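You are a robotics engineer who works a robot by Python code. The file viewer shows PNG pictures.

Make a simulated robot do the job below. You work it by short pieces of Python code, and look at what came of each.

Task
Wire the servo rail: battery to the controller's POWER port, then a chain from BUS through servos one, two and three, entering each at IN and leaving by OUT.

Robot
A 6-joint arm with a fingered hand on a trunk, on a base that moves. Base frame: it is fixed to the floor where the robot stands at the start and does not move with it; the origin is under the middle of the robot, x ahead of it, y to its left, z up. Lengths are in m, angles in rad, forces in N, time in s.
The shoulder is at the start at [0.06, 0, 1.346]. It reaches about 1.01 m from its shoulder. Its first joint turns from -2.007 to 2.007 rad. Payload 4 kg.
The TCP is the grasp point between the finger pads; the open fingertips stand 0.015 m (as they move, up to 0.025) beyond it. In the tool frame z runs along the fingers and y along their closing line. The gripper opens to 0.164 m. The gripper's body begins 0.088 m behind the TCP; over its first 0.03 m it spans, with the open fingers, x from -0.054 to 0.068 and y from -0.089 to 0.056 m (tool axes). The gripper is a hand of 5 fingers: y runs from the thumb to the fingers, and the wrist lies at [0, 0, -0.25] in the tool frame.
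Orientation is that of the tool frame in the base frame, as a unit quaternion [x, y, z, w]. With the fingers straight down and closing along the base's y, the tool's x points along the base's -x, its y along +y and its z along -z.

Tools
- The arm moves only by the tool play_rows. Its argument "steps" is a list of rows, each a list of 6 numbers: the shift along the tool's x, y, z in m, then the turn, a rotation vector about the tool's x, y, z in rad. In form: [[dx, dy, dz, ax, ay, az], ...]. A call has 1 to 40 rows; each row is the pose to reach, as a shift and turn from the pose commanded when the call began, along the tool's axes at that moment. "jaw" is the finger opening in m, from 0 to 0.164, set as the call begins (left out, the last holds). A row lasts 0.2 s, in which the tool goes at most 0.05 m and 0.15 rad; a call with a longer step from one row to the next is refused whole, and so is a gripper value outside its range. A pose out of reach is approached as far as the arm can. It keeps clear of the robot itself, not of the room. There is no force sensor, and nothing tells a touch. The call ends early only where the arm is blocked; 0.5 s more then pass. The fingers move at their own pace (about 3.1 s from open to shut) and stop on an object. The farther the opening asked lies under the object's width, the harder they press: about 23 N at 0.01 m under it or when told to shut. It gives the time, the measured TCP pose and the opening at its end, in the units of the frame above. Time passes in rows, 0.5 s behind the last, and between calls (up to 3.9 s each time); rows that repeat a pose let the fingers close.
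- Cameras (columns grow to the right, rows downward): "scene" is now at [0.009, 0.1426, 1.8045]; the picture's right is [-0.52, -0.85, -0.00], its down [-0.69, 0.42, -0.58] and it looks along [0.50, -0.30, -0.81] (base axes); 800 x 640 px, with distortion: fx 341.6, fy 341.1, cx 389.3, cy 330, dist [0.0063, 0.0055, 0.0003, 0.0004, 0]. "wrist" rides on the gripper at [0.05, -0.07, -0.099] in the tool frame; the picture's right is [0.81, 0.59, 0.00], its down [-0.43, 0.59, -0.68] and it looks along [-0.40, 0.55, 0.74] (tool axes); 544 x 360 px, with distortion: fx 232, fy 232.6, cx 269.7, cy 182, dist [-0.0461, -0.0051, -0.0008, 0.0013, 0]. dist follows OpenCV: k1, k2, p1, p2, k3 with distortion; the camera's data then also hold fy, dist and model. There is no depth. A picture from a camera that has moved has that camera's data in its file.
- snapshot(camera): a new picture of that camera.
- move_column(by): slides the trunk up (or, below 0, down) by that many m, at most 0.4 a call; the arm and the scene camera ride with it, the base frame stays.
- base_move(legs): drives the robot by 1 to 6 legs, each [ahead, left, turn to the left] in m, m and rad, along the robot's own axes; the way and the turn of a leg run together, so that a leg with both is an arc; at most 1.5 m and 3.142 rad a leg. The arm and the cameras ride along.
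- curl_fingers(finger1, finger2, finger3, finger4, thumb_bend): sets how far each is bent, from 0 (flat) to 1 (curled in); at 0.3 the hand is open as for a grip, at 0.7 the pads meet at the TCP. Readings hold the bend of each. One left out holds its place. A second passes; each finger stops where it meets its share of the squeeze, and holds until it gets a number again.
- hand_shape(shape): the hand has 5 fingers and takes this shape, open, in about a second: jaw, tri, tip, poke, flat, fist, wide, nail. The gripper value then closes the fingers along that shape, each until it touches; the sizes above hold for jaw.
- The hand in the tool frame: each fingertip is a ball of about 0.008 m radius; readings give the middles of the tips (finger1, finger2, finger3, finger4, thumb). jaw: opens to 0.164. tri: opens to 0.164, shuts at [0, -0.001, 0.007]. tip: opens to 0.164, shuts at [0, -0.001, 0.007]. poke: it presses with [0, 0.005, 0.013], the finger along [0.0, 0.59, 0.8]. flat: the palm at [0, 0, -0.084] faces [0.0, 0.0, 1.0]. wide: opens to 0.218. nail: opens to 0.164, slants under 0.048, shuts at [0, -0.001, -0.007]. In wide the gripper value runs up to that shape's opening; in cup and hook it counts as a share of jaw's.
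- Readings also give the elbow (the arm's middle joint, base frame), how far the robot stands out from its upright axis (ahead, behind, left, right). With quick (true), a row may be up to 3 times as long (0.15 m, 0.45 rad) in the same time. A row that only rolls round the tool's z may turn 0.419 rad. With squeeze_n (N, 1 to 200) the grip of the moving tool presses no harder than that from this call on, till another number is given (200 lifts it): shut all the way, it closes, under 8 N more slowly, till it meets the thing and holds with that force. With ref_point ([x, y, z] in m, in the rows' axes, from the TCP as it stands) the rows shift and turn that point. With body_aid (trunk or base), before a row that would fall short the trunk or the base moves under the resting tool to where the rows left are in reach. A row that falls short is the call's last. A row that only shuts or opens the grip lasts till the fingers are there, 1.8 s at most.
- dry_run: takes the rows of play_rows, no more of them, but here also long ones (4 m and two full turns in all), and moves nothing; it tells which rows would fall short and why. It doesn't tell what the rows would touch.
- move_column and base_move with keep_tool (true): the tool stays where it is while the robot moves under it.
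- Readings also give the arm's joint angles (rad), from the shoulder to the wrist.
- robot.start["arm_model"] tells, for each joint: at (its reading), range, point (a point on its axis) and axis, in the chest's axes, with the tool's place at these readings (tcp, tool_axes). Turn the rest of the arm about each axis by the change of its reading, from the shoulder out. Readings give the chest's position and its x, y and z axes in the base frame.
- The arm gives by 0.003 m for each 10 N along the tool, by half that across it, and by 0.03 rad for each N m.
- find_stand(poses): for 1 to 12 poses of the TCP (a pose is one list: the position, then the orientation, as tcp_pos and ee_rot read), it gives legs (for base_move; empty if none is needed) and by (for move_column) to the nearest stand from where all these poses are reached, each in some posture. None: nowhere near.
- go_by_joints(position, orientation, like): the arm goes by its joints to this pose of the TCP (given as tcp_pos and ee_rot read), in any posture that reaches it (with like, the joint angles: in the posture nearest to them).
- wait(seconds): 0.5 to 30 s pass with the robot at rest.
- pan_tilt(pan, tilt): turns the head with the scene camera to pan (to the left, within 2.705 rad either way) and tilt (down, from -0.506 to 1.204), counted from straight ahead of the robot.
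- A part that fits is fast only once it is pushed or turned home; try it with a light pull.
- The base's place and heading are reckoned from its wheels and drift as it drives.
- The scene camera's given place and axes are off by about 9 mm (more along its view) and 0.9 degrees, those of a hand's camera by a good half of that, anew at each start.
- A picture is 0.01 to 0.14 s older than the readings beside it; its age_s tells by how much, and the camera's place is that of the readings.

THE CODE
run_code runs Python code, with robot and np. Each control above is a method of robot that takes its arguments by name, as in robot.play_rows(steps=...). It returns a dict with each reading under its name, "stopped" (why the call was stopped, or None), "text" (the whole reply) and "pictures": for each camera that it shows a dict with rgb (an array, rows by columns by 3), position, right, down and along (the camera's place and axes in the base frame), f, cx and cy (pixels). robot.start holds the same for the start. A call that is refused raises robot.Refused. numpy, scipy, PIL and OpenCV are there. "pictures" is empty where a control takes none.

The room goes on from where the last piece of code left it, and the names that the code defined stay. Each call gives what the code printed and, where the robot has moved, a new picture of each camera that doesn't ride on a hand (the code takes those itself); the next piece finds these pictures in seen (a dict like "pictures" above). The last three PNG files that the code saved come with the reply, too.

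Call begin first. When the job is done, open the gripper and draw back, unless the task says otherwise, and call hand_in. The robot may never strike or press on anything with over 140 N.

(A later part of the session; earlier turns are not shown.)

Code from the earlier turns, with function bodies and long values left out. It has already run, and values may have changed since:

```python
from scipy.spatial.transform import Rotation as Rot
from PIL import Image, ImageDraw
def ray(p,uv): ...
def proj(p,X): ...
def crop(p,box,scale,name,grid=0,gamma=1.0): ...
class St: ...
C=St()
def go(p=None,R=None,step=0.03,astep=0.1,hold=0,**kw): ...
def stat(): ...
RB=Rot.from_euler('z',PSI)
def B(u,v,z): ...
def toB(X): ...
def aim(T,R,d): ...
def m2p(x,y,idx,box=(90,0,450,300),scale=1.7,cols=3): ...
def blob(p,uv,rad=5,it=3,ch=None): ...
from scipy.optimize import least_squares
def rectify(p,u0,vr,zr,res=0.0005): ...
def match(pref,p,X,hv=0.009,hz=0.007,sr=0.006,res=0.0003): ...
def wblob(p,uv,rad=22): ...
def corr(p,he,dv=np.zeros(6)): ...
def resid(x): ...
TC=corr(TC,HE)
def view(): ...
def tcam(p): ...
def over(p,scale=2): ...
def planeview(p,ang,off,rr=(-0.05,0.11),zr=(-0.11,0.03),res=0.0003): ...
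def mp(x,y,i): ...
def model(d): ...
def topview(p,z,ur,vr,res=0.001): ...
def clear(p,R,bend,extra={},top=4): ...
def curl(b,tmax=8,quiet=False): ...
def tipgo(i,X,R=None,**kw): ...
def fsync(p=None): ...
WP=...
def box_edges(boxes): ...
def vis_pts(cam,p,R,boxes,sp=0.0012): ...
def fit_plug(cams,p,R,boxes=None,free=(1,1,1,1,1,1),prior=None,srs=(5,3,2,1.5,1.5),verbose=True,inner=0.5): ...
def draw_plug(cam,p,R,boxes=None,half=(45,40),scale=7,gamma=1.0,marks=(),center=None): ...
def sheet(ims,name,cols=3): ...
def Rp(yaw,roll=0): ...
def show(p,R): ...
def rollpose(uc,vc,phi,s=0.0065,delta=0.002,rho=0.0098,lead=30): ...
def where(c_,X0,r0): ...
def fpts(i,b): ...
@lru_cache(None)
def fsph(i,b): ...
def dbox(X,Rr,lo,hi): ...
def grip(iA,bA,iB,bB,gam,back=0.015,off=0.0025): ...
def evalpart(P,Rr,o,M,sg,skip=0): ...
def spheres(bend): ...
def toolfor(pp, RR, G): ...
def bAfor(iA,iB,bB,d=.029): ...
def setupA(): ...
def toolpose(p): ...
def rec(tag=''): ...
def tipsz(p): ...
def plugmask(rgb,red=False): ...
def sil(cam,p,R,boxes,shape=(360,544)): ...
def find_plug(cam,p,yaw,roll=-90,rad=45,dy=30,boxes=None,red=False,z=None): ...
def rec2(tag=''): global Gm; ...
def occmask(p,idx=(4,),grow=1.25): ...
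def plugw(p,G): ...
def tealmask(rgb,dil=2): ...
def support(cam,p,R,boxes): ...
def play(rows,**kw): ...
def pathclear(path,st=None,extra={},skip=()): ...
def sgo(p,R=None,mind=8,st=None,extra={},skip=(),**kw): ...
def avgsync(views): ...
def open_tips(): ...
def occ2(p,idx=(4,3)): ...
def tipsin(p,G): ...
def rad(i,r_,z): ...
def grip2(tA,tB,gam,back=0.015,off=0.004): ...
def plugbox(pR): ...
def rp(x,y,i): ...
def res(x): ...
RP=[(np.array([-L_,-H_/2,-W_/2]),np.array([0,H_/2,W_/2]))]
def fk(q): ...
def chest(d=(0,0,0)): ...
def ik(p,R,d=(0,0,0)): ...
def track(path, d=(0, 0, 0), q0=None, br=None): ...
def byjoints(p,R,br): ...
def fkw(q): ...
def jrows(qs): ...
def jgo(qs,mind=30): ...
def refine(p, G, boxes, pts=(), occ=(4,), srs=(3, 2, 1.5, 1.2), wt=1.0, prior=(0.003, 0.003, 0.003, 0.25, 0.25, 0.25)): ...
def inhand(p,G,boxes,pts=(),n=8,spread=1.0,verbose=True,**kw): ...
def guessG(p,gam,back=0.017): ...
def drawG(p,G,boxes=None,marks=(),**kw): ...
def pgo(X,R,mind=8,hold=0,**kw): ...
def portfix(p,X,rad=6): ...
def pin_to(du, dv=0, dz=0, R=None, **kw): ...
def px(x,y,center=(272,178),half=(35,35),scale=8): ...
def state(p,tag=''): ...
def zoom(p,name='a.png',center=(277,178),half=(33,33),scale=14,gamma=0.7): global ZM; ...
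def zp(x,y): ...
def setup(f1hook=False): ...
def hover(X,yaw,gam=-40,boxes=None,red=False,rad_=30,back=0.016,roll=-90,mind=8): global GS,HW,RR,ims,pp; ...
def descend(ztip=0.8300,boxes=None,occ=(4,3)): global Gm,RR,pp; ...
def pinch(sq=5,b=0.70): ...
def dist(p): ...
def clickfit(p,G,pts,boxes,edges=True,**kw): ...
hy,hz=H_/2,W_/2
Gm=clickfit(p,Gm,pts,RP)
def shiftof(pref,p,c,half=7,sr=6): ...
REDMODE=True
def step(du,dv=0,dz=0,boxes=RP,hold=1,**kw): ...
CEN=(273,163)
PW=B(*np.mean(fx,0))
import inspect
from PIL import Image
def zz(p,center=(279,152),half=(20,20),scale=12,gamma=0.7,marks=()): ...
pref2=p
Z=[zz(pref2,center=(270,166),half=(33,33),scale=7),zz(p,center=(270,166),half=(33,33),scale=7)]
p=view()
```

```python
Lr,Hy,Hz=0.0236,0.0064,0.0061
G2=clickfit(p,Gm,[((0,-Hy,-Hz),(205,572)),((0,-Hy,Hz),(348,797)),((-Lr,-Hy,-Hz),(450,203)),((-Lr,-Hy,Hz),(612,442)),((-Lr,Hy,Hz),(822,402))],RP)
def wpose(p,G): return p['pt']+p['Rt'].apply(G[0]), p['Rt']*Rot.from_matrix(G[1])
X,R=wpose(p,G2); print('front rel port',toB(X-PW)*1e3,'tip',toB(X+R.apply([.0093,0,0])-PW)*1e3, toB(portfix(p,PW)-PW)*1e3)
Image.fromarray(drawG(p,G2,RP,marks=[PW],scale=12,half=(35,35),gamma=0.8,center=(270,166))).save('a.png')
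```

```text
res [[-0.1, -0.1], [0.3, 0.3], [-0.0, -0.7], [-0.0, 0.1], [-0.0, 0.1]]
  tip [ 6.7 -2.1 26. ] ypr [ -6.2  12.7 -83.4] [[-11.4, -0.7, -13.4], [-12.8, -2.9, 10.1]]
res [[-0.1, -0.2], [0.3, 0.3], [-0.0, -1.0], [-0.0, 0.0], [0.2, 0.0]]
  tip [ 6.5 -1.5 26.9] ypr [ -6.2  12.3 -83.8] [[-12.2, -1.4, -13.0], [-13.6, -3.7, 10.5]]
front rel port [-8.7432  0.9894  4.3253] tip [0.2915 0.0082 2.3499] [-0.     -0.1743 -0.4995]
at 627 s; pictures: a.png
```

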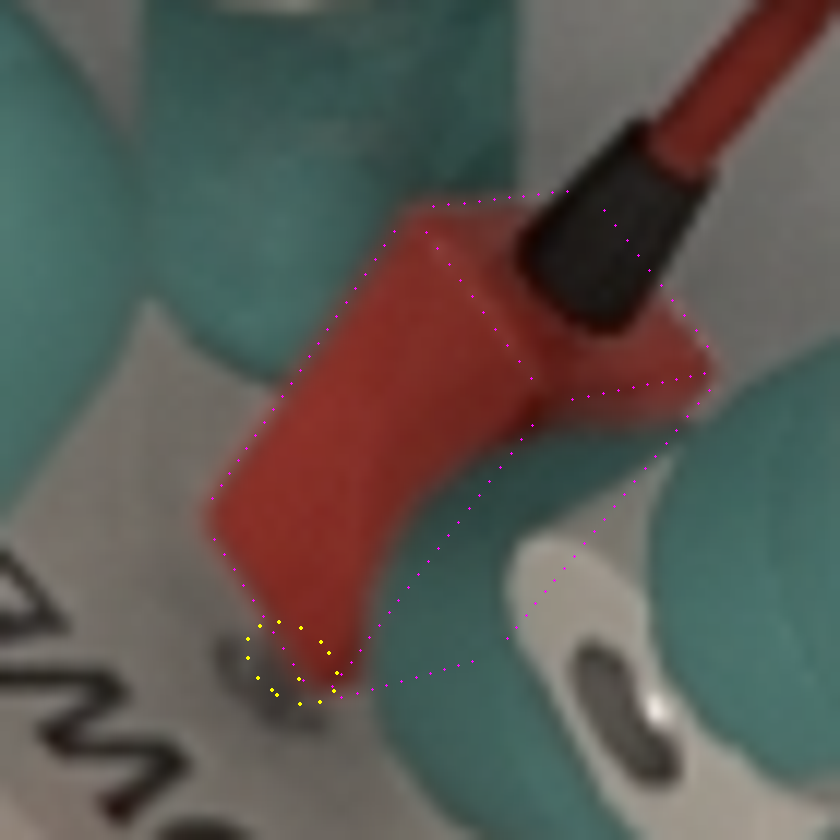

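```python
ST=['H','H',0.70,1.0,0.69]
print('now',clear(C.p,C.R,ST))
for ypr in [(-6.2,12.3,-84),(0,0,-84),(0,0,-75),(0,0,-65),(-3,6,-84),(-3,4,-75)]:
    R=RB*Rot.from_euler('ZYX',ypr,degrees=True)
    for du in (-0.008,0.0):
        pt,Rt=toolfor(PW+B(du,0,0),R,G2); print(ypr,du,clear(pt,Rt,ST),toB(Rt.apply([0,0,1])).round(2))
```

```text
now [(12.7, 'thumb_bend.2', 'ctl'), (13.1, 'finger1.1', 'ctl'), (14.9, 'finger3.2', 'ctl'), (16.8, 'finger2.1', 'ctl')]
(-6.2, 12.3, -84) -0.008 [(9.5, 'finger1.1', 'ctl'), (11.0, 'thumb_bend.2', 'ctl'), (13.3, 'finger3.2', 'ctl'), (15.2, 'finger2.1', 'ctl')] [ 0.78  0.12 -0.61]
(-6.2, 12.3, -84) 0.0 [(3.0, 'thumb_bend.2', 'ctl'), (3.7, 'finger1.1', 'ctl'), (5.3, 'finger3.2', 'ctl'), (7.2, 'finger2.1', 'ctl')] [ 0.78  0.12 -0.61]
(0, 0, -84) -0.008 [(12.0, 'finger3.2', 'ctl'), (12.7, 'thumb_bend.2', 'ctl'), (18.1, 'finger2.1', 'ctl'), (20.3, 'finger1.1', 'ctl')] [ 0.88  0.21 -0.44]
(0, 0, -84) 0.0 [(4.0, 'finger3.2', 'ctl'), (4.7, 'thumb_bend.2', 'ctl'), (10.1, 'finger2.1', 'ctl'), (12.6, 'finger1.1', 'ctl')] [ 0.88  0.21 -0.44]
(0, 0, -75) -0.008 [(12.0, 'finger3.2', 'ctl'), (12.7, 'thumb_bend.2', 'ctl'), (18.1, 'finger2.1', 'ctl'), (20.2, 'finger1.1', 'ctl')] [ 0.88  0.27 -0.4 ]
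(0, 0, -75) 0.0 [(4.0, 'finger3.2', 'ctl'), (4.7, 'thumb_bend.2', 'ctl'), (10.1, 'finger2.1', 'ctl'), (12.5, 'finger1.1', 'ctl')] [ 0.88  0.27 -0.4 ]
(0, 0, -65) -0.008 [(12.0, 'finger3.2', 'ctl'), (12.7, 'thumb_bend.2', 'ctl'), (18.1, 'finger2.1', 'ctl'), (19.7, 'finger1.1', 'ctl')] [ 0.88  0.34 -0.35]
(0, 0, -65) 0.0 [(4.0, 'finger3.2', 'ctl'), (4.7, 'thumb_bend.2', 'ctl'), (10.1, 'finger2.1', 'ctl'), (11.9, 'finger1.1', 'ctl')] [ 0.88  0.34 -0.35]
(-3, 6, -84) -0.008 [(12.0, 'thumb_bend.2', 'ctl'), (12.7, 'finger3.2', 'ctl'), (14.9, 'finger1.1', 'ctl'), (16.7, 'finger2.1', 'ctl')] [ 0.83  0.16 -0.53]
(-3, 6, -84) 0.0 [(4.0, 'thumb_bend.2', 'ctl'), (4.7, 'finger3.2', 'ctl'), (7.8, 'finger1.1', 'ctl'), (8.7, 'finger2.1', 'ctl')] [ 0.83  0.16 -0.53]
(-3, 4, -75) -0.008 [(12.1, 'thumb_bend.2', 'ctl'), (12.8, 'finger3.2', 'ctl'), (17.0, 'finger1.1', 'ctl'), (18.9, 'finger2.1', 'ctl')] [ 0.86  0.23 -0.46]
(-3, 4, -75) 0.0 [(4.1, 'thumb_bend.2', 'ctl'), (4.8, 'finger3.2', 'ctl'), (9.6, 'finger1.1', 'ctl'), (10.9, 'finger2.1', 'ctl')] [ 0.86  0.23 -0.46]
at 627 s; pictures: none, as the robot has not moved
```

```python
def rot_about(piv,dR,shift=(0,0,0),**kw):
    go(piv+dR.apply(C.p-piv)+np.array(shift),dR*C.R,**kw)
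Gm=G2; pref=p; ims=[]
dR=Rp(0,-84)*R.inv(); half=Rot.from_rotvec(dR.as_rotvec()/2)
piv=PW+B(0.001,0,0)-((p['pt']+p['pm'])/2-C.p)
def look(tag=''):
    global p
    p=view(); state(p,tag); print('     plug shift px',shiftof(pref,p,proj(TC,Gm[0]+Gm[1]@[0,-hy,-0.004])),shiftof(pref,p,proj(TC,Gm[0]+Gm[1]@[-0.0236,-hy,-0.004])))
    ims.append(drawG(p,Gm,RP if REDMODE else WP,marks=[PW],scale=7,half=(35,35),gamma=0.8,center=CEN)); return p
CEN=(272,163)
for k in range(2):
    rot_about(piv,half,B(0.0005,0,0),step=0.004,astep=0.04,hold=1); look(k)
sheet(ims,'a.png',2)
```

```text
0 err [-0.5 -0.6 -0.1] tips [[-2.7, 7.6, 5.6], [0.3, -15.8, 7.1]]
     plug shift px [ 0.2 -0.2] [0. 0.]
1 err [-0.6 -1.  -0. ] tips [[-2.7, 7.6, 5.6], [0.2, -17.3, 6.6]]
     plug shift px [-0.2 -0.2] [0.2 0. ]
at 629 s; pictures: scene, a.png
```

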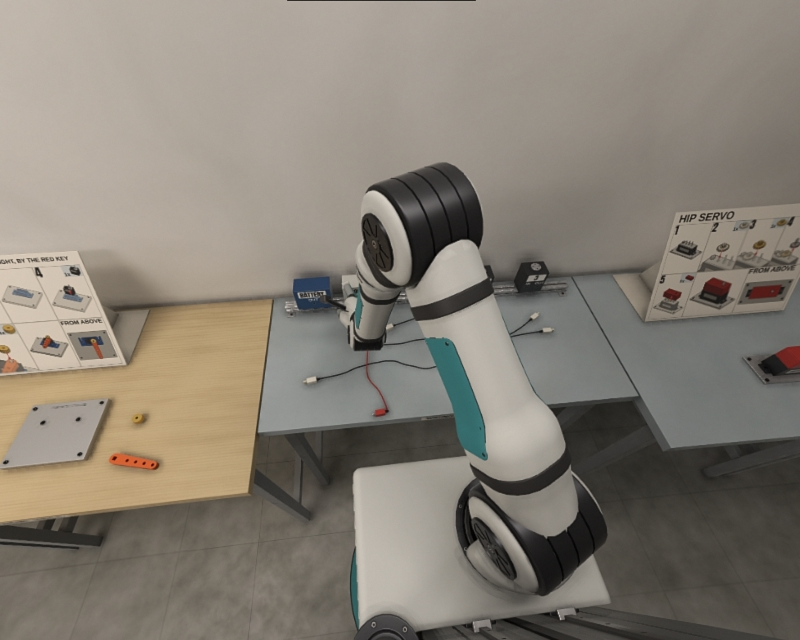

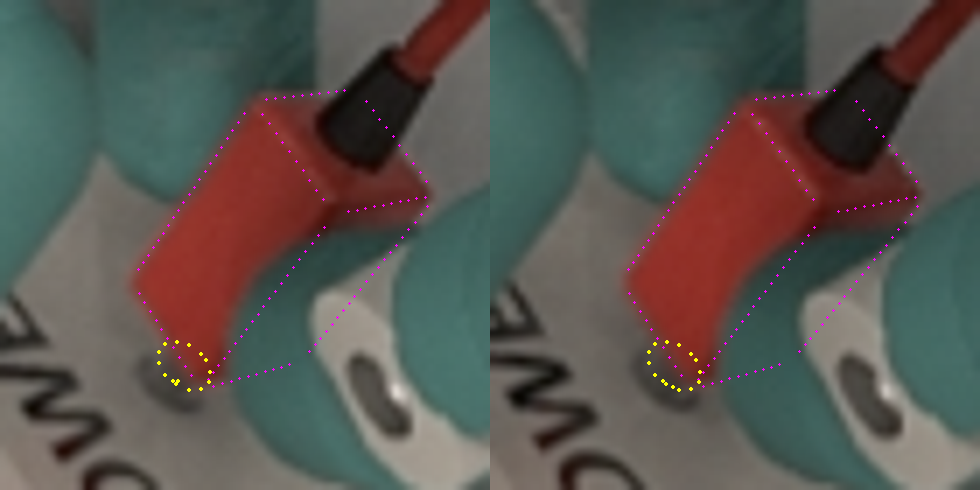

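```python
ims=[]
def nudge(du,dv=0,dz=0,hold=1):
    go(C.p+B(du,dv,dz)*1e-3,step=0.003,hold=hold); return look((du,dv,dz))
nudge(1.5,0.3,0); 
if np.abs(shiftof(pref,p,proj(TC,Gm[0]+Gm[1]@[0,-hy,-0.004]))).max()<1.0: nudge(1.5)
sheet(ims,'a.png',2)
```

```text
(1.5, 0.3, 0) err [-1.7 -1.4 -0. ] tips [[-2.7, 7.6, 5.6], [-0.3, -16.5, 6.9]]
     plug shift px [-0.2  0.2] [0.  0.2]
(1.5, 0, 0) err [-1.  -0.6 -0.7] tips [[-2.7, 7.6, 5.6], [-0.3, -16.5, 6.9]]
     plug shift px [-0.4  1.4] [-0.8  0.8]
at 630 s; pictures: scene, a.png
```

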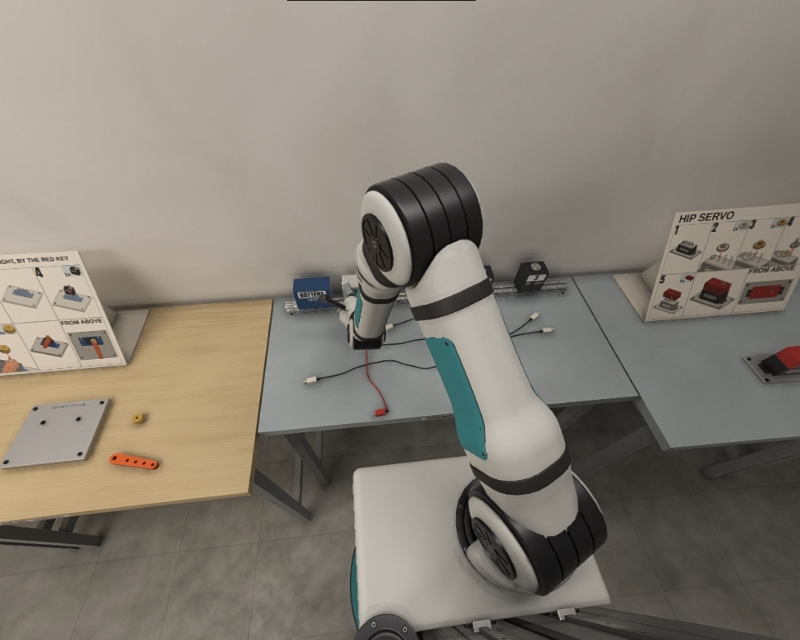

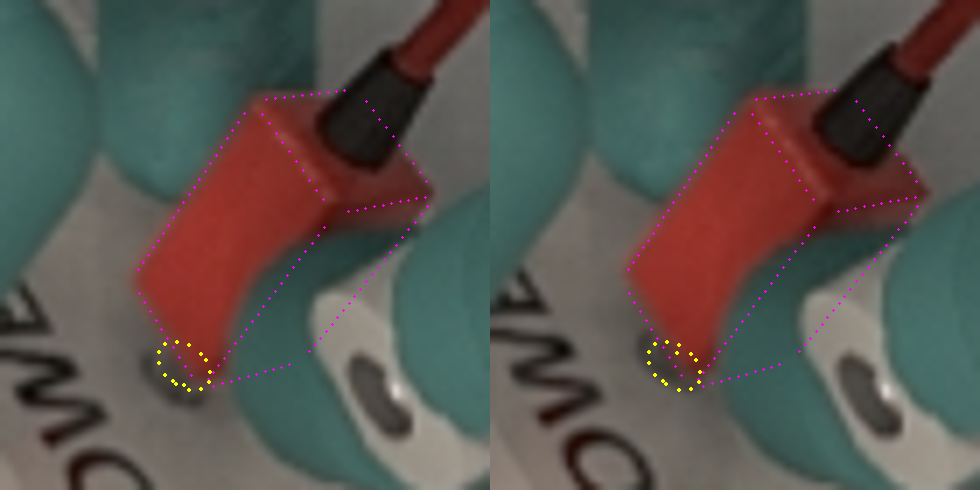

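```python
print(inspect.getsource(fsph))
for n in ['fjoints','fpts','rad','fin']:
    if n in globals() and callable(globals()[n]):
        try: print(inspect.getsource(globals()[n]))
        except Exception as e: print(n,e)
for b in (0.6,0.65,0.675,0.7,0.72,0.75,0.8):
    print(b,(fsph(4,b)[0][-1]*1e3).round(1),(fsph(2,b)[0][-1]*1e3).round(1))
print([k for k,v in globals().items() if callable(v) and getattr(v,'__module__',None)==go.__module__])
```

```text
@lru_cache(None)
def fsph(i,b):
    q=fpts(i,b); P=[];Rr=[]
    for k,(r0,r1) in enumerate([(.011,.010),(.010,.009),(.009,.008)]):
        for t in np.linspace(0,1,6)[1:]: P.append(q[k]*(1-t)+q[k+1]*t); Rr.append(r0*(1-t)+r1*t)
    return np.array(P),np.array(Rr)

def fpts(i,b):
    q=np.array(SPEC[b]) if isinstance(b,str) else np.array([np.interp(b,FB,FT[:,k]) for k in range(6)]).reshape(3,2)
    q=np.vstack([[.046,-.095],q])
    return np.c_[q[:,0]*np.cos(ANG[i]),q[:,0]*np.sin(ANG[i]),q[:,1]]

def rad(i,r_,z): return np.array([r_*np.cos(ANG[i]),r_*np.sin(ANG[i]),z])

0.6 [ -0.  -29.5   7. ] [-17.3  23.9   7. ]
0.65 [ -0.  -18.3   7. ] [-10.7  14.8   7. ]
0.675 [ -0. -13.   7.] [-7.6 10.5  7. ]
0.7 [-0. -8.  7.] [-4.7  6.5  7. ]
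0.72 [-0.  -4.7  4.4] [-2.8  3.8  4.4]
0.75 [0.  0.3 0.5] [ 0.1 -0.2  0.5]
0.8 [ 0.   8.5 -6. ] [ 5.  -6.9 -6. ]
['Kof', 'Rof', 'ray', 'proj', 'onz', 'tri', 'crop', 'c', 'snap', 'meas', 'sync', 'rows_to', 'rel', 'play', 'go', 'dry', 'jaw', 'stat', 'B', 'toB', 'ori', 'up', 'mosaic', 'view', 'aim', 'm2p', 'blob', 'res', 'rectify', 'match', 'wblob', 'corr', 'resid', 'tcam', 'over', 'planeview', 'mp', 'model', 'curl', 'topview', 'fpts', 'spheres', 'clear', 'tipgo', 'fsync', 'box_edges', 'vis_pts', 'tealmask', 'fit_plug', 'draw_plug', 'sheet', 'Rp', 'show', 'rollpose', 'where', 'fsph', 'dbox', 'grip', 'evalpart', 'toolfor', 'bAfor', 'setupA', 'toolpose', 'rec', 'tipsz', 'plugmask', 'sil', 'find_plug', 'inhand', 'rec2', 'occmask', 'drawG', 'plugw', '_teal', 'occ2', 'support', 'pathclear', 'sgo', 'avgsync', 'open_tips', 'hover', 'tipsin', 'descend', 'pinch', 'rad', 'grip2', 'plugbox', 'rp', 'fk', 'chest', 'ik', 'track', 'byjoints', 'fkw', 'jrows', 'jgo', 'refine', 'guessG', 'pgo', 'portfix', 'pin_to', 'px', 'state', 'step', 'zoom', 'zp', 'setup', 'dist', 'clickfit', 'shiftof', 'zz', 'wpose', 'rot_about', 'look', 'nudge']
at 630 s; pictures: none, as the robot has not moved
```

```python
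ims=[]
play([(C.p,C.R)],squeeze_n=35); C.r=robot.curl_fingers(finger3=0.73,thumb_bend=0.725); look('tight'); print(C.r['bend'],dist(p))
C.r=robot.wait(seconds=0.5); look('wait'); print(C.r['bend'],dist(p))
sheet(ims,'a.png',2)
```

```text
tight err [-1.   0.9  0.7] tips [[-6.2, 14.0, 8.5], [-1.0, -6.5, 6.9]]
     plug shift px [4. 6.] [4.4 6. ]
[0.75, 0.76, 0.65, 1.0, 0.77] 21.209667607013554
wait err [-1.   0.8  0.7] tips [[-6.2, 14.0, 8.5], [-1.0, -6.5, 6.9]]
     plug shift px [3.8 6. ] [4.2 6. ]
[0.75, 0.76, 0.65, 1.0, 0.78] 21.209667607013554
at 632 s; pictures: scene, a.png
```

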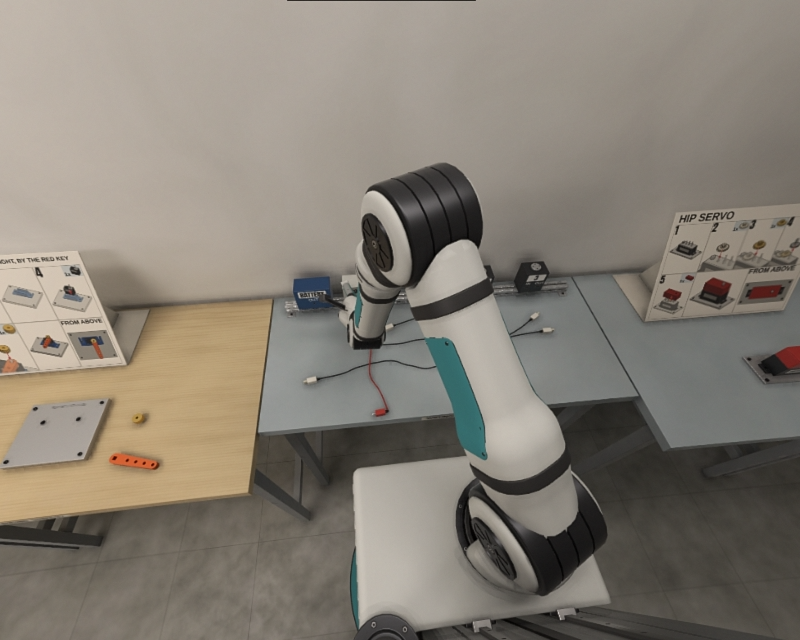

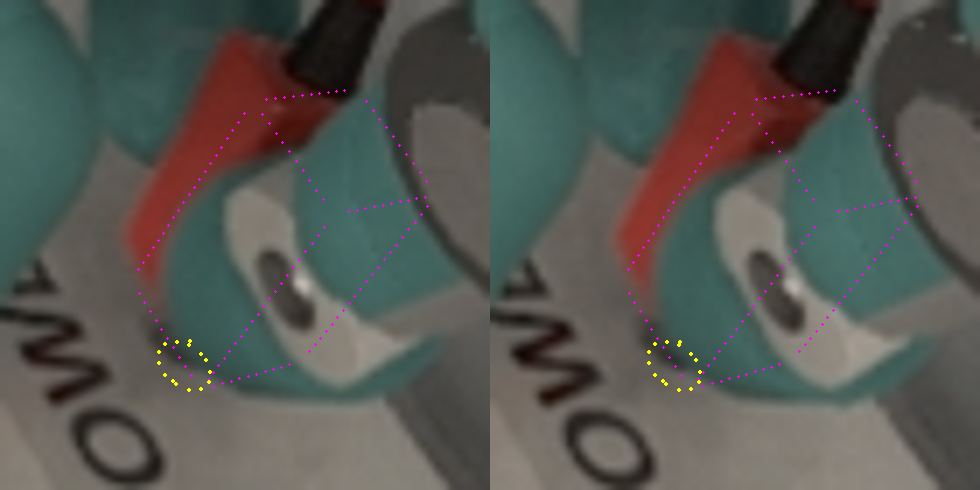

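```python
zoom(p,'a.png',center=(274,170),half=(33,33),scale=14,gamma=0.6)
Image.fromarray(p['rgb']).resize((1088,720),Image.LANCZOS).save('w.png')
```

```text
at 632 s; pictures: a.png, w.png
```

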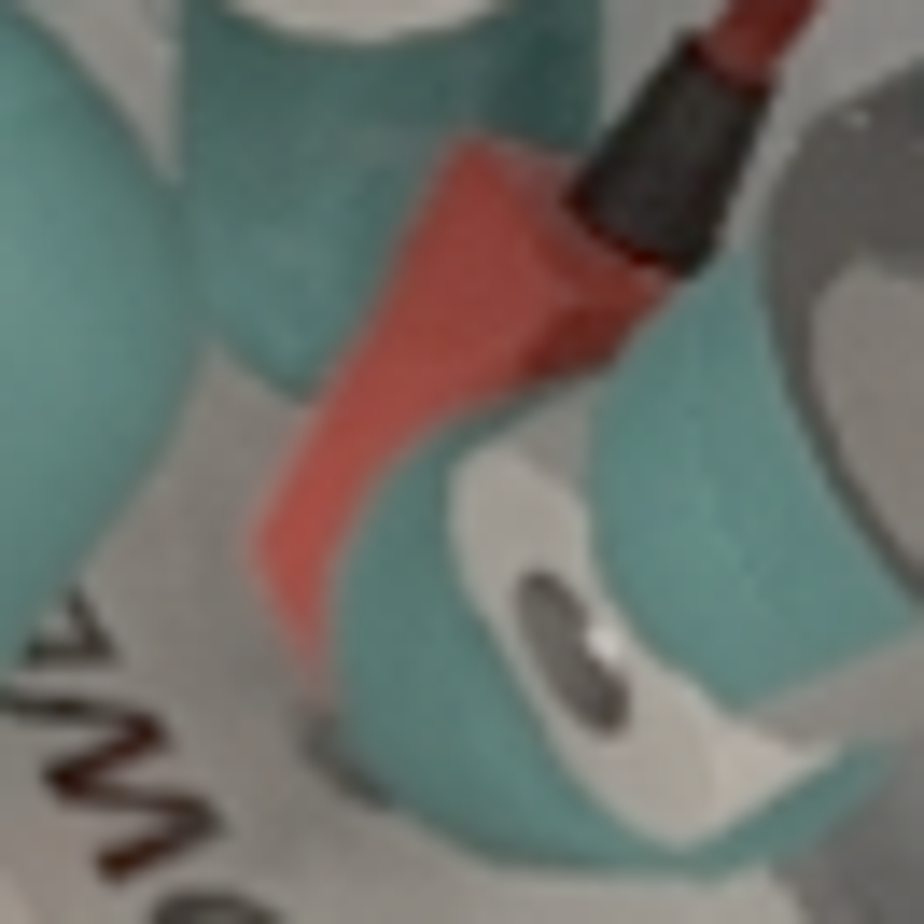

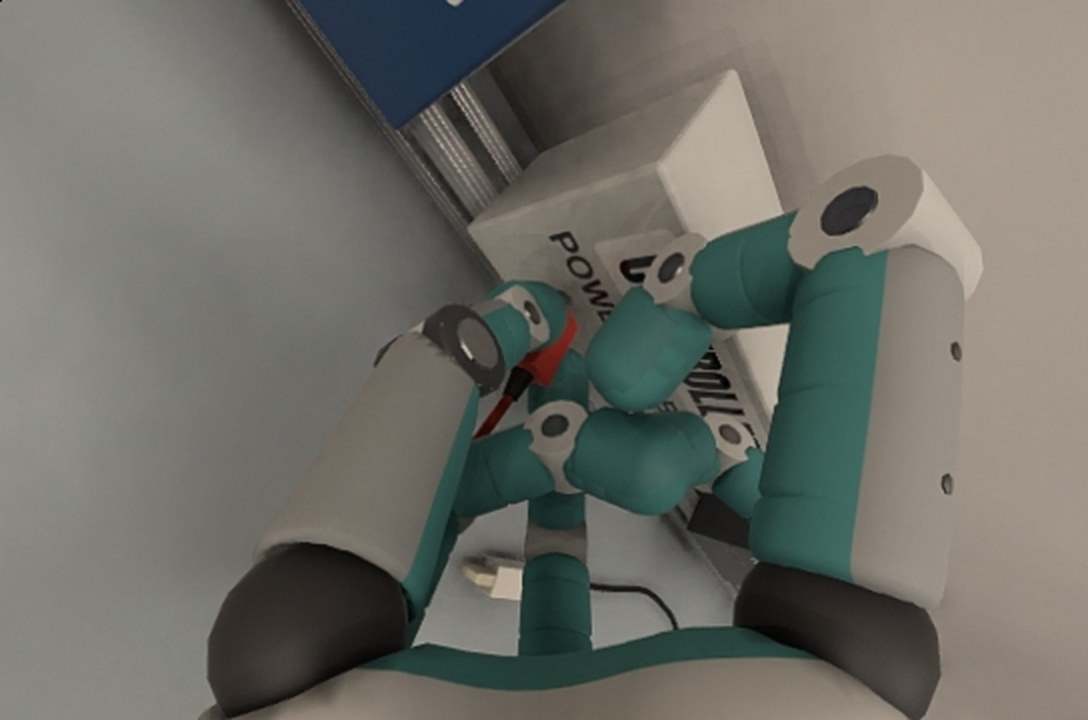

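```python
print('boot check in old view',proj(TC,Gm[0]+Gm[1]@[-Lr-0.008,0,0]))
G3=clickfit(p,Gm,[((0,-Hy,-Hz),(243,535)),((-Lr,-Hy,-Hz),(462,125)),((-Lr,-Hy,Hz),(595,325)),((-Lr-0.008,0,0),(738,58)),((0,-Hy,Hz),(345,745))],RP)
X,R=wpose(p,G3); print('front rel port',toB(X-PW)*1e3,'tip',toB(X+R.apply([.0093,0,0])-PW)*1e3)
print('tips rel port',(toB(p['pt']+p['Rt'].apply(p['tips'])-PW)*1e3).round(1))
Image.fromarray(drawG(p,G3,RP,marks=[PW],scale=12,half=(35,35),gamma=0.8,center=(274,170))).save('a.png')
```

```text
boot check in old view [249.8911 185.85  ]
res [[0.2, -0.1], [0.1, 0.0], [0.1, 0.2], [-0.0, -1.3], [-0.4, 0.4]]
  tip [ 6.8 -1.1 22.1] ypr [  1.6   6.8 -81.3] [[-8.0, 2.3, -17.0], [-8.4, 0.4, 4.1]]
res [[-0.1, -0.8], [-0.2, -0.7], [0.2, 0.2], [0.1, -2.1], [-0.3, 0.2]]
  tip [ 6.7 -0.7 23.8] ypr [  2.9   5.4 -79.7] [[-9.8, 0.6, -16.1], [-9.7, -0.7, 5.0]]
front rel port [-8.918   0.8332  4.9162] tip [0.3289 1.2976 4.0388]
tips rel port [[-34.7   5.6  52.2]
 [-38.9 -24.9  42.6]
 [-18.2 -15.4   2.3]
 [-49.6 -10.9  55.6]
 [-18.7   5.2   7.4]]
at 632 s; pictures: a.png
```

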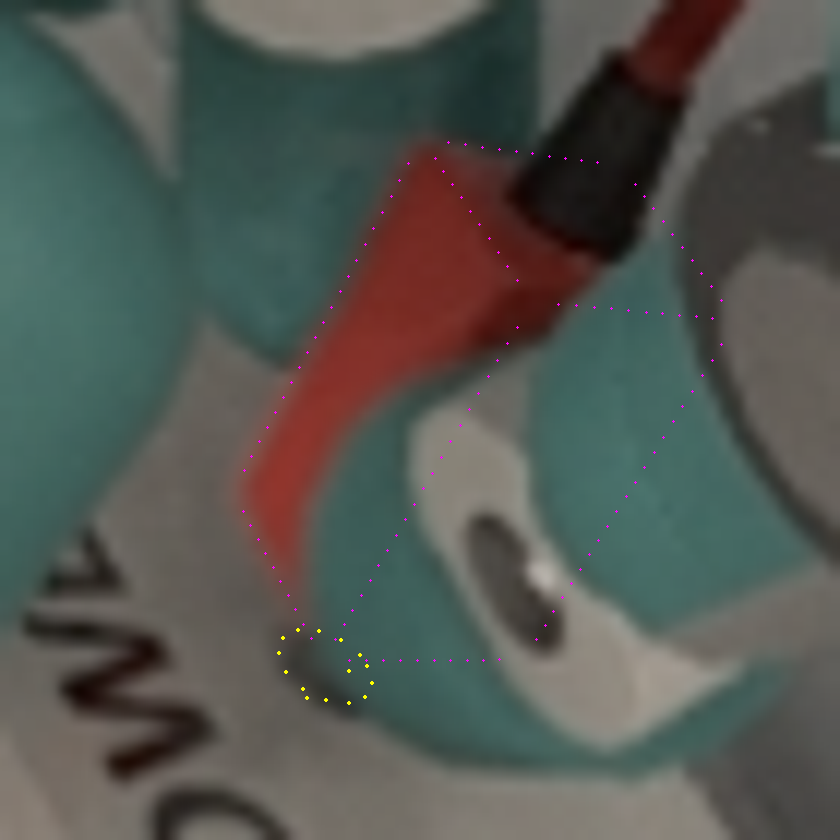

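```python
def tipdraw(p,center=(274,170),half=(40,40),scale=8,gamma=0.6,G=None):
    im=crop(p,(center[0]-half[0],center[1]-half[1],center[0]+half[0],center[1]+half[1]),scale,None,gamma=gamma); d=ImageDraw.Draw(im)
    for t in p['tips'][[2,4]]:
        uv=proj(TC,t); r=232*0.008/np.linalg.norm(t-TC['position'])*scale; x=(uv[0]-center[0]+half[0]+.5)*scale; y=(uv[1]-center[1]+half[1]+.5)*scale
        d.ellipse([x-r,y-r,x+r,y+r],outline=(255,255,0)); d.ellipse([x-2,y-2,x+2,y+2],fill=(255,255,0))
    return np.array(im.rotate(180))
sheet([tipdraw(pref2),tipdraw(pref),tipdraw(p)],'a.png',2)
```

```text
at 632 s; pictures: a.png
```

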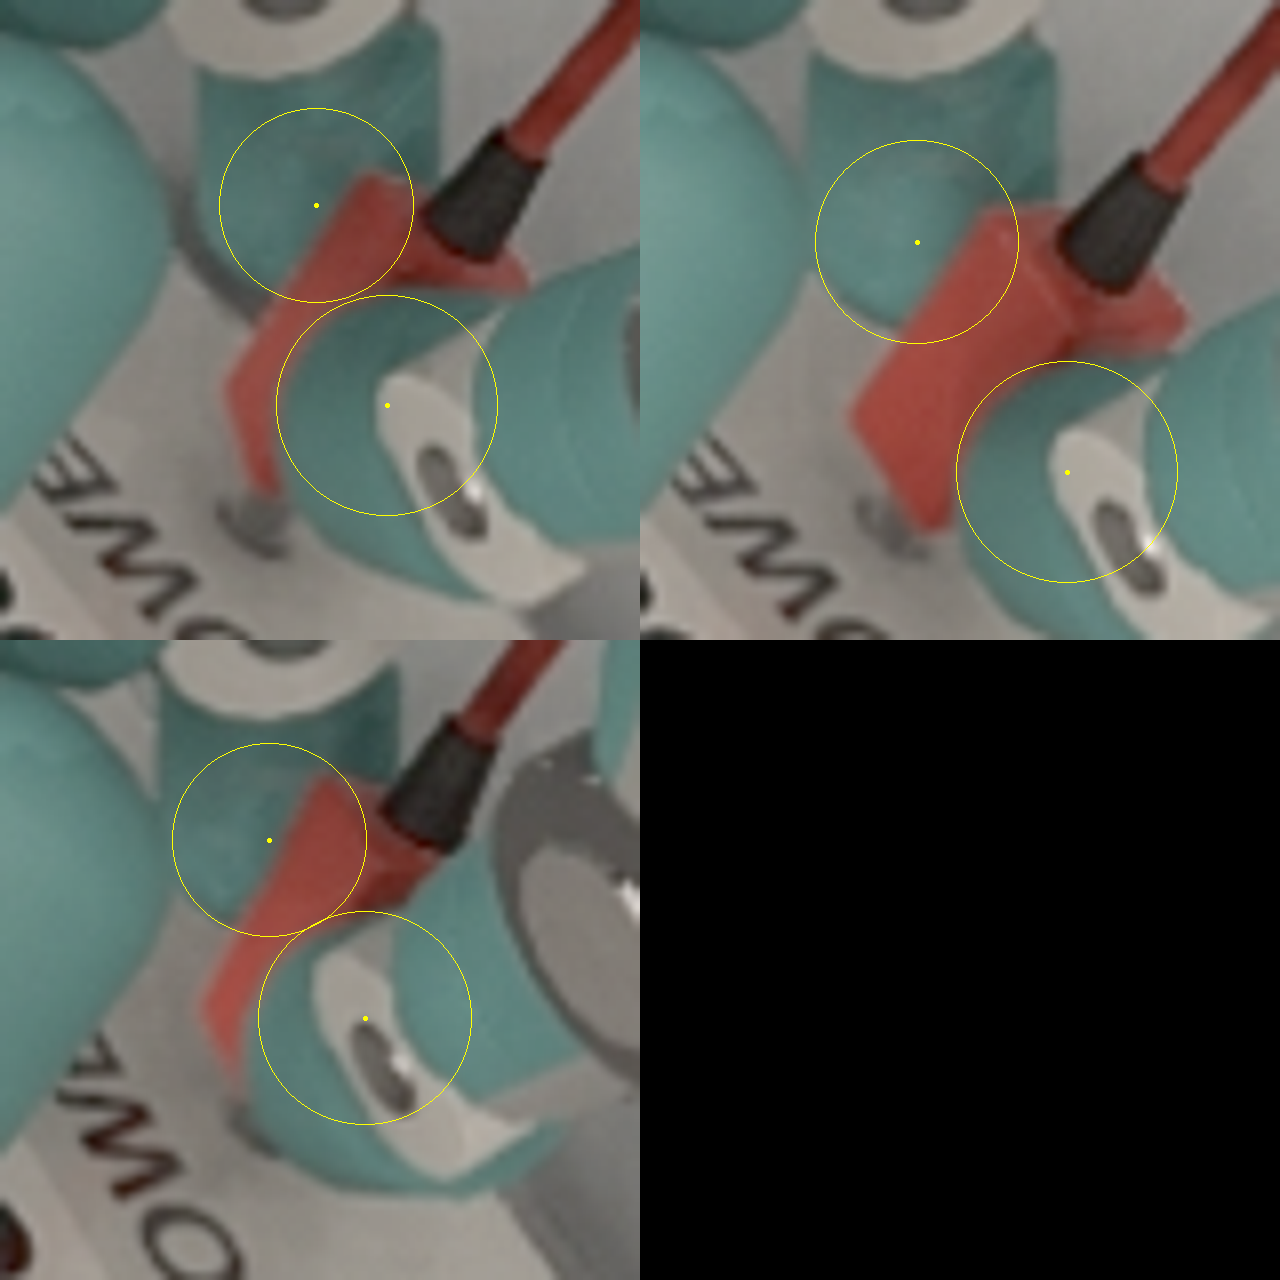

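```python
Gm=G3; pref=p; ims=[]; CEN=(274,168); E=[]
def rerr(p): return (toB((p['Rt']*p['Rc'].inv()).as_rotvec())*1e3).round(0)
print(rerr(p))
nudge(1.0,1.5,0.5); print(rerr(p))
nudge(1.5,0.5,0.3); print(rerr(p))
sheet(ims,'a.png',2)
```

```text
[ 5.  2. -1.]
(1.0, 1.5, 0.5) err [-1.7 -0.3  0.4] tips [[-6.8, 14.4, 9.2], [-0.1, -7.0, 7.8]]
     plug shift px [0. 1.] [0.  0.6]
[ 5.  3. -2.]
(1.5, 0.5, 0.3) err [-3.  -0.   0.4] tips [[-6.8, 14.4, 9.2], [-0.1, -7.0, 7.8]]
     plug shift px [0.2 1.2] [0.  1.2]
[ 4.  5. -3.]
at 633 s; pictures: scene, a.png
```

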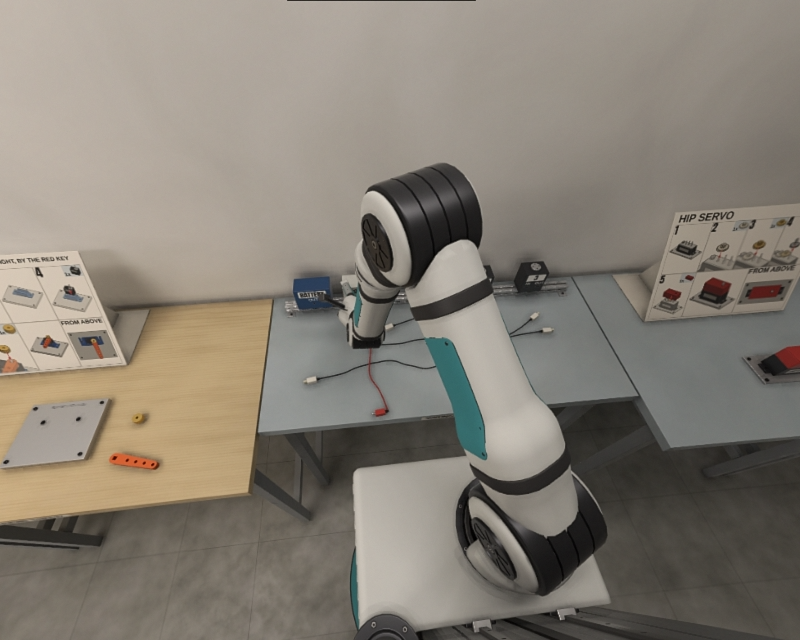

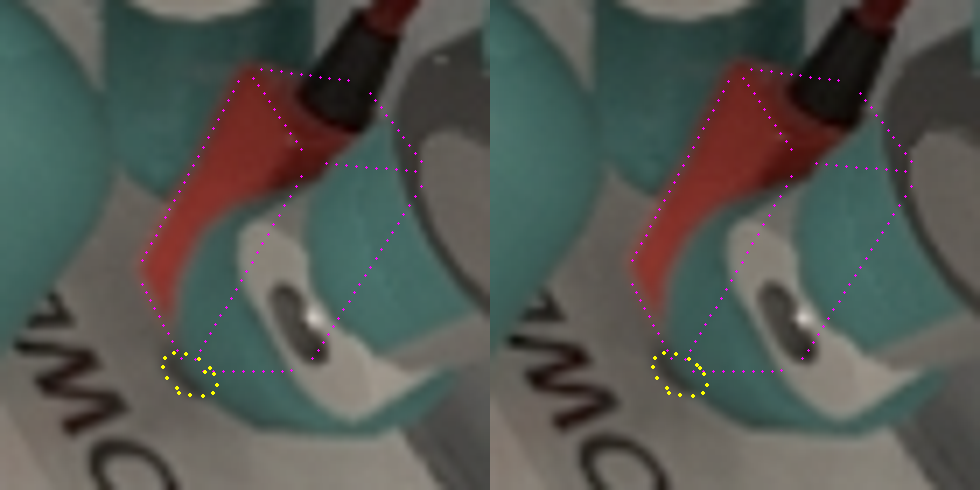

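```python
def cfit(p,pts,port,ypr0,du0=-0.007):
    # pose with the plug's axis through the port; scale free
    def f(x):
        R=RB*Rot.from_euler('ZYX',x[:3],degrees=True); X=port+R.apply([x[3],0,0])
        return np.concatenate([(proj(p,X+R.apply(np.array(P)*x[4]))-np.array(uv))/0.4 for P,uv in pts]+[[(x[4]-1.01)/0.02]])
    s=least_squares(f,list(ypr0)+[du0,1.0],x_scale=[5,5,5,.001,.02]); cov=np.linalg.inv(s.jac.T@s.jac)
    R=RB*Rot.from_euler('ZYX',s.x[:3],degrees=True); X=port+R.apply([s.x[3],0,0])
    print('ypr',s.x[:3].round(1),'du %.1f scale %.3f'%(s.x[3]*1e3,s.x[4]),'sd',np.sqrt(np.diag(cov)).round(4),'res',(s.fun*.4).round(1))
    print('  tips',(R.inv().apply(p['pt']+p['Rt'].apply(p['tips'][[2,4]])-X)*1e3).round(1).tolist()); return X,R
zoom(p,'a.png',center=(274,170),half=(33,33),scale=14,gamma=0.6)
Image.fromarray(np.array(crop(pref2,(262,128,302,168),20,None,gamma=0.6))).save('b.png')
```

```text
at 633 s; pictures: a.png, b.png
```

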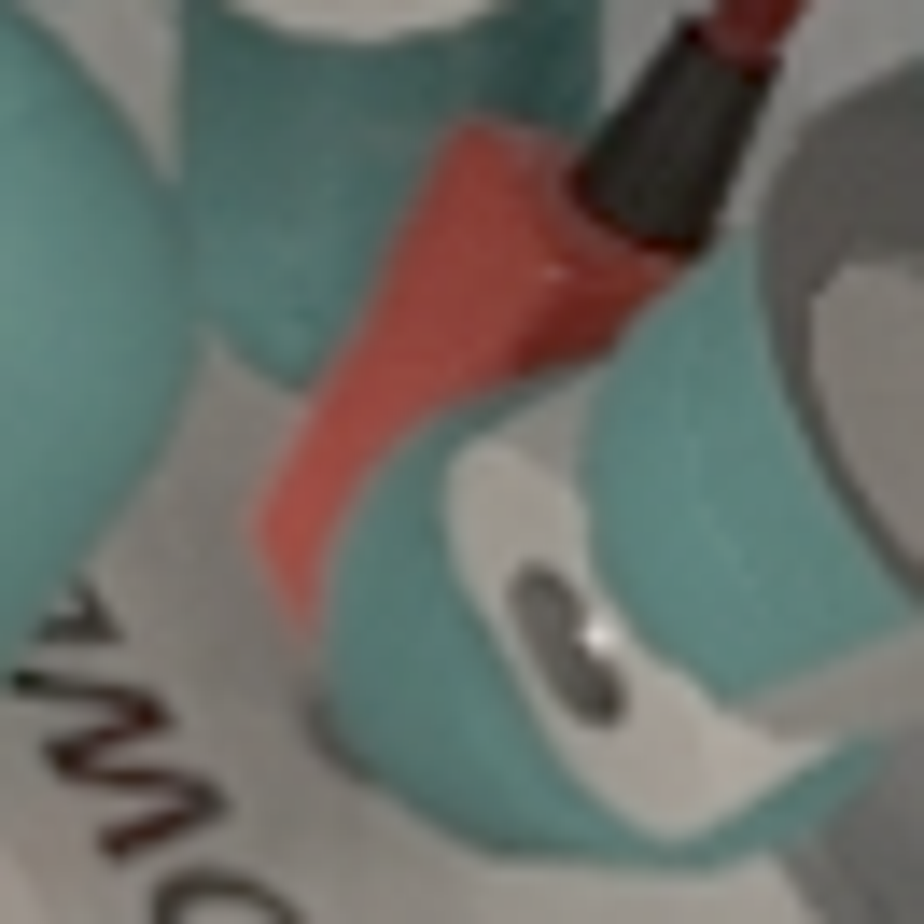

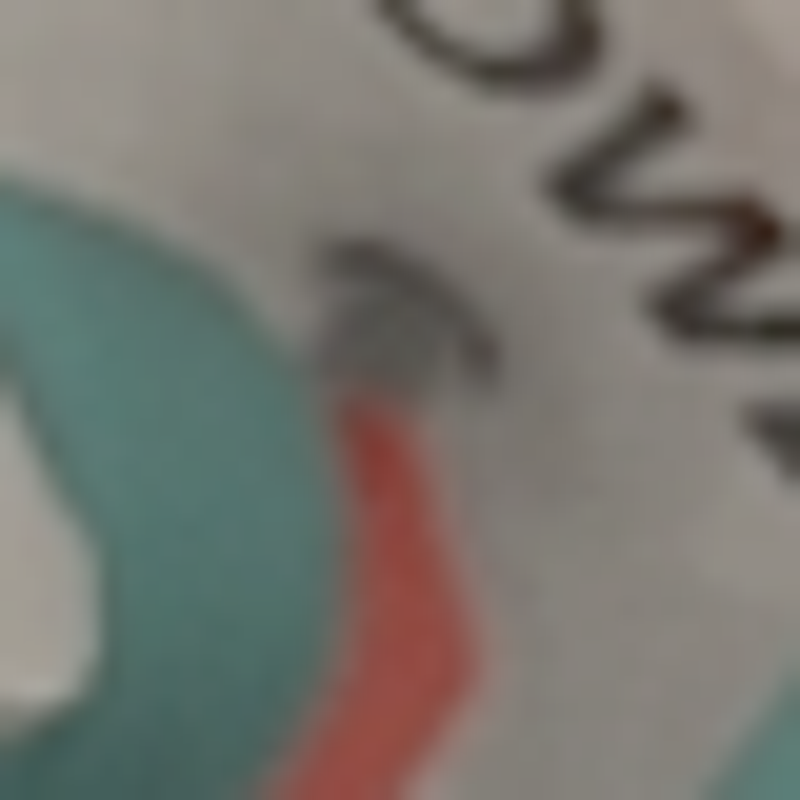

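```python
def onface(p,uv,u=None):
    o,d=ray(p,uv); o=toB(o); d=toB(d); u=toB(PW)[0] if u is None else u; return B(*(o+d*(u-o[0])/d[0]))
P2=onface(pref2,(281.75,143.75)); print(toB(P2-PW)*1e3, proj(p,P2), zp(365,735))
pts=[((0,-Hy,-Hz),(243,520)),((-Lr,-Hy,-Hz),(462,108)),((-Lr,-Hy,Hz),(585,305)),((-Lr-0.008,0,0),(735,42)),((0,-Hy,Hz),(338,725))]
X,R=cfit(p,[(a,zp(*b)) for a,b in pts],onface(p,zp(372,728)),(0,0,-80))
X,R=cfit(p,[(a,zp(*b)) for a,b in pts[:3]+pts[4:]],onface(p,zp(372,728)),(0,0,-80))
```

```text
[-0.     -0.3166  2.1572] [281.3819 150.5739] (280.42857142857144, 150.0)
ypr [  2.4   8.8 -77.4] du -6.9 scale 1.060 sd [0.6722 0.8735 1.0658 0.0004 0.0084] res [-0.8 -0.4  0.1  0.4  0.4  0.4 -0.1 -0.7 -0.8 -0.3  1. ]
  tips [[-10.8, -1.5, -14.0], [-10.4, -3.0, 8.4]]
ypr [  2.3   8.4 -76.5] du -6.7 scale 1.053 sd [0.7139 0.9012 1.1513 0.0004 0.0101] res [-0.9 -0.5 -0.2 -0.   0.5  0.2 -0.6 -0.3  0.9]
  tips [[-11.0, -1.9, -14.0], [-10.5, -3.0, 8.4]]
at 633 s; pictures: none, as the robot has not moved
```

```python
ims=[]
nudge(0,0.3,-1.5); print(rerr(p))
nudge(0,0.3,-1.5); print(rerr(p))
sheet(ims,'a.png',2)
```

```text
(0, 0.3, -1.5) err [-2.8 -1.3  0.5] tips [[-6.8, 14.4, 9.2], [0.7, -5.7, 7.1]]
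     plug shift px [0.2 1.4] [-0.2  1.4]
[ 5.  6. -3.]
(0, 0.3, -1.5) err [-2.7 -0.4  1.7] tips [[-6.8, 14.4, 9.2], [0.7, -5.7, 7.1]]
     plug shift px [0.4 1.4] [-0.4  1.4]
[ 4.  3. -2.]
at 634 s; pictures: scene, a.png
```

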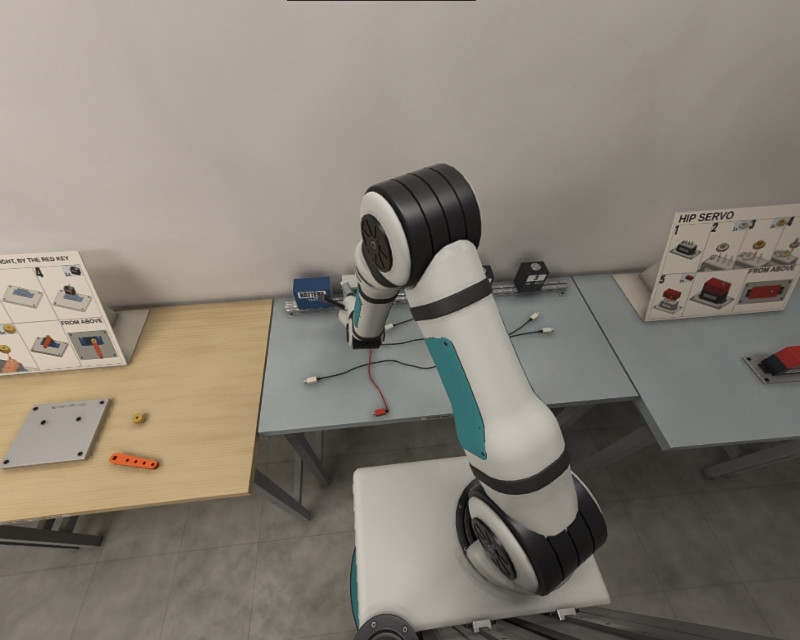

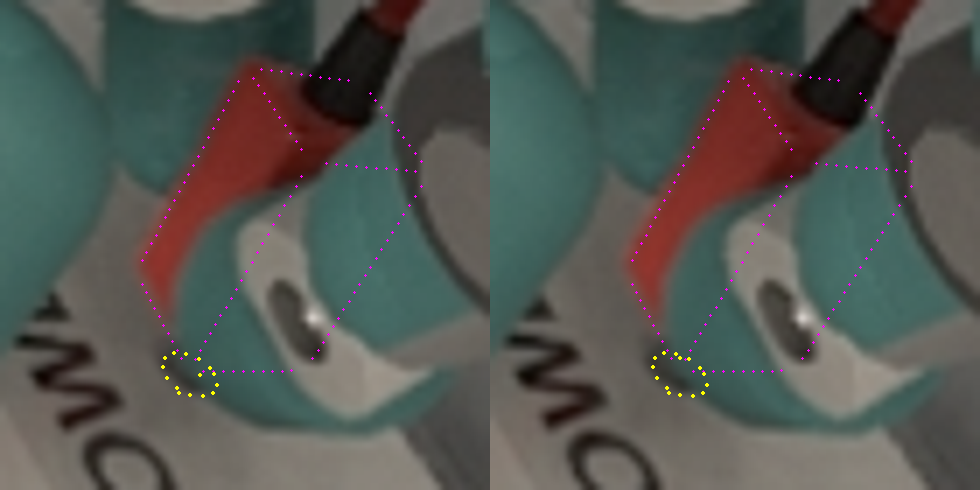

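```python
ims=[]
ST=['H','H',0.66,1.0,0.70]
go(C.p+B(-0.0005,-0.0005,0.002),step=0.003)
piv=PW+B(0.0005,0,0.001)
dR=Rp(0,-77)*R.inv(); half=Rot.from_rotvec(dR.as_rotvec()/2)
print(clear(piv+dR.apply(C.p-piv),dR*C.R,ST))
for k in range(2):
    rot_about(piv,half,step=0.004,astep=0.04,hold=1); look(k); print(rerr(p))
sheet(ims,'a.png',2)
```

```text
[(7.9, 'thumb_bend.2', 'ctl'), (10.8, 'finger3.2', 'ctl'), (16.2, 'finger1.1', 'ctl'), (19.4, 'finger2.1', 'ctl')]
0 err [-1.7 -0.4  0.1] tips [[-6.8, 14.4, 9.2], [0.3, -6.2, 6.8]]
     plug shift px [0.2 1.2] [0.2 0.8]
[ 4.  0. -1.]
1 err [-2.6 -0.3  0.5] tips [[-6.8, 14.4, 9.2], [0.3, -6.2, 6.8]]
     plug shift px [0.2 1.4] [0.8 1. ]
[6. 5. 0.]
at 636 s; pictures: scene, a.png
```

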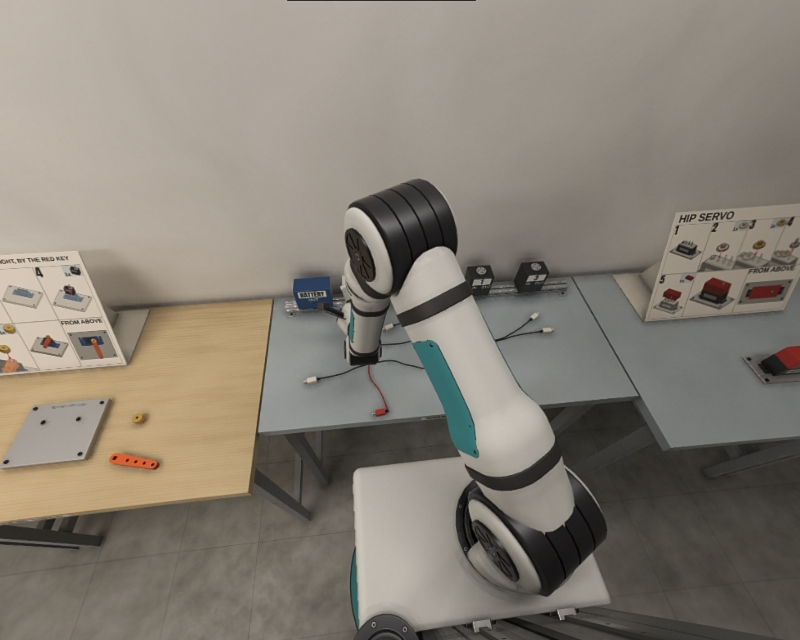

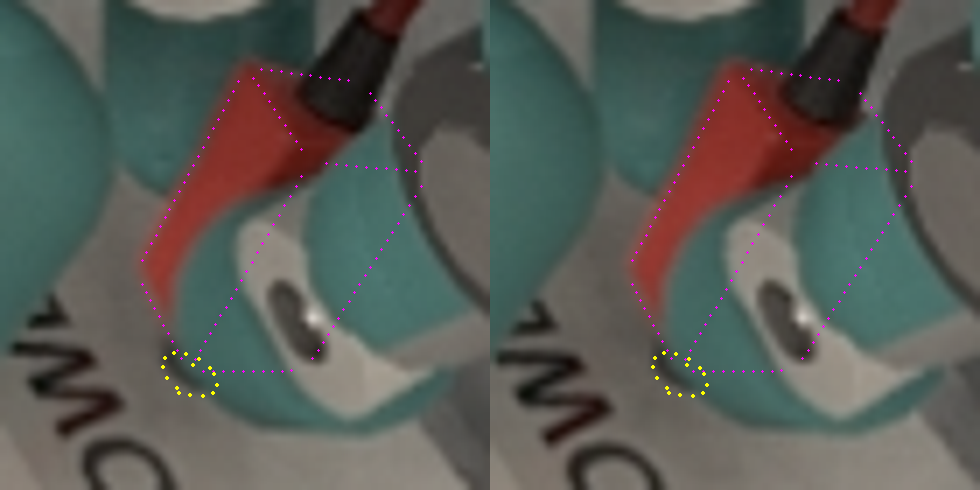

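```python
ims=[]; Z=[zz(p,center=(278,152),half=(16,16),scale=15)]
for k in range(3):
    nudge(-1.5); Z.append(zz(p,center=(278,152),half=(16,16),scale=15)); print(rerr(p))
sheet(Z,'a.png',2)
```

```text
(-1.5, 0, 0) err [-1.4 -0.6  0.7] tips [[-6.8, 14.4, 9.2], [-0.3, -6.7, 7.5]]
     plug shift px [0.2 1. ] [0.8 0.6]
[6. 3. 1.]
(-1.5, 0, 0) err [-0.4 -0.9  0.9] tips [[-6.8, 14.4, 9.2], [-0.3, -6.7, 7.5]]
     plug shift px [0.2 0.8] [0.8 0.2]
[ 7.  2. -1.]
(-1.5, 0, 0) err [ 0.7 -1.2  0.9] tips [[-6.8, 14.4, 9.2], [-0.3, -6.7, 7.5]]
     plug shift px [0.2 0.4] [ 0.8 -0.2]
[ 7.  2. -0.]
at 637 s; pictures: scene, a.png
```

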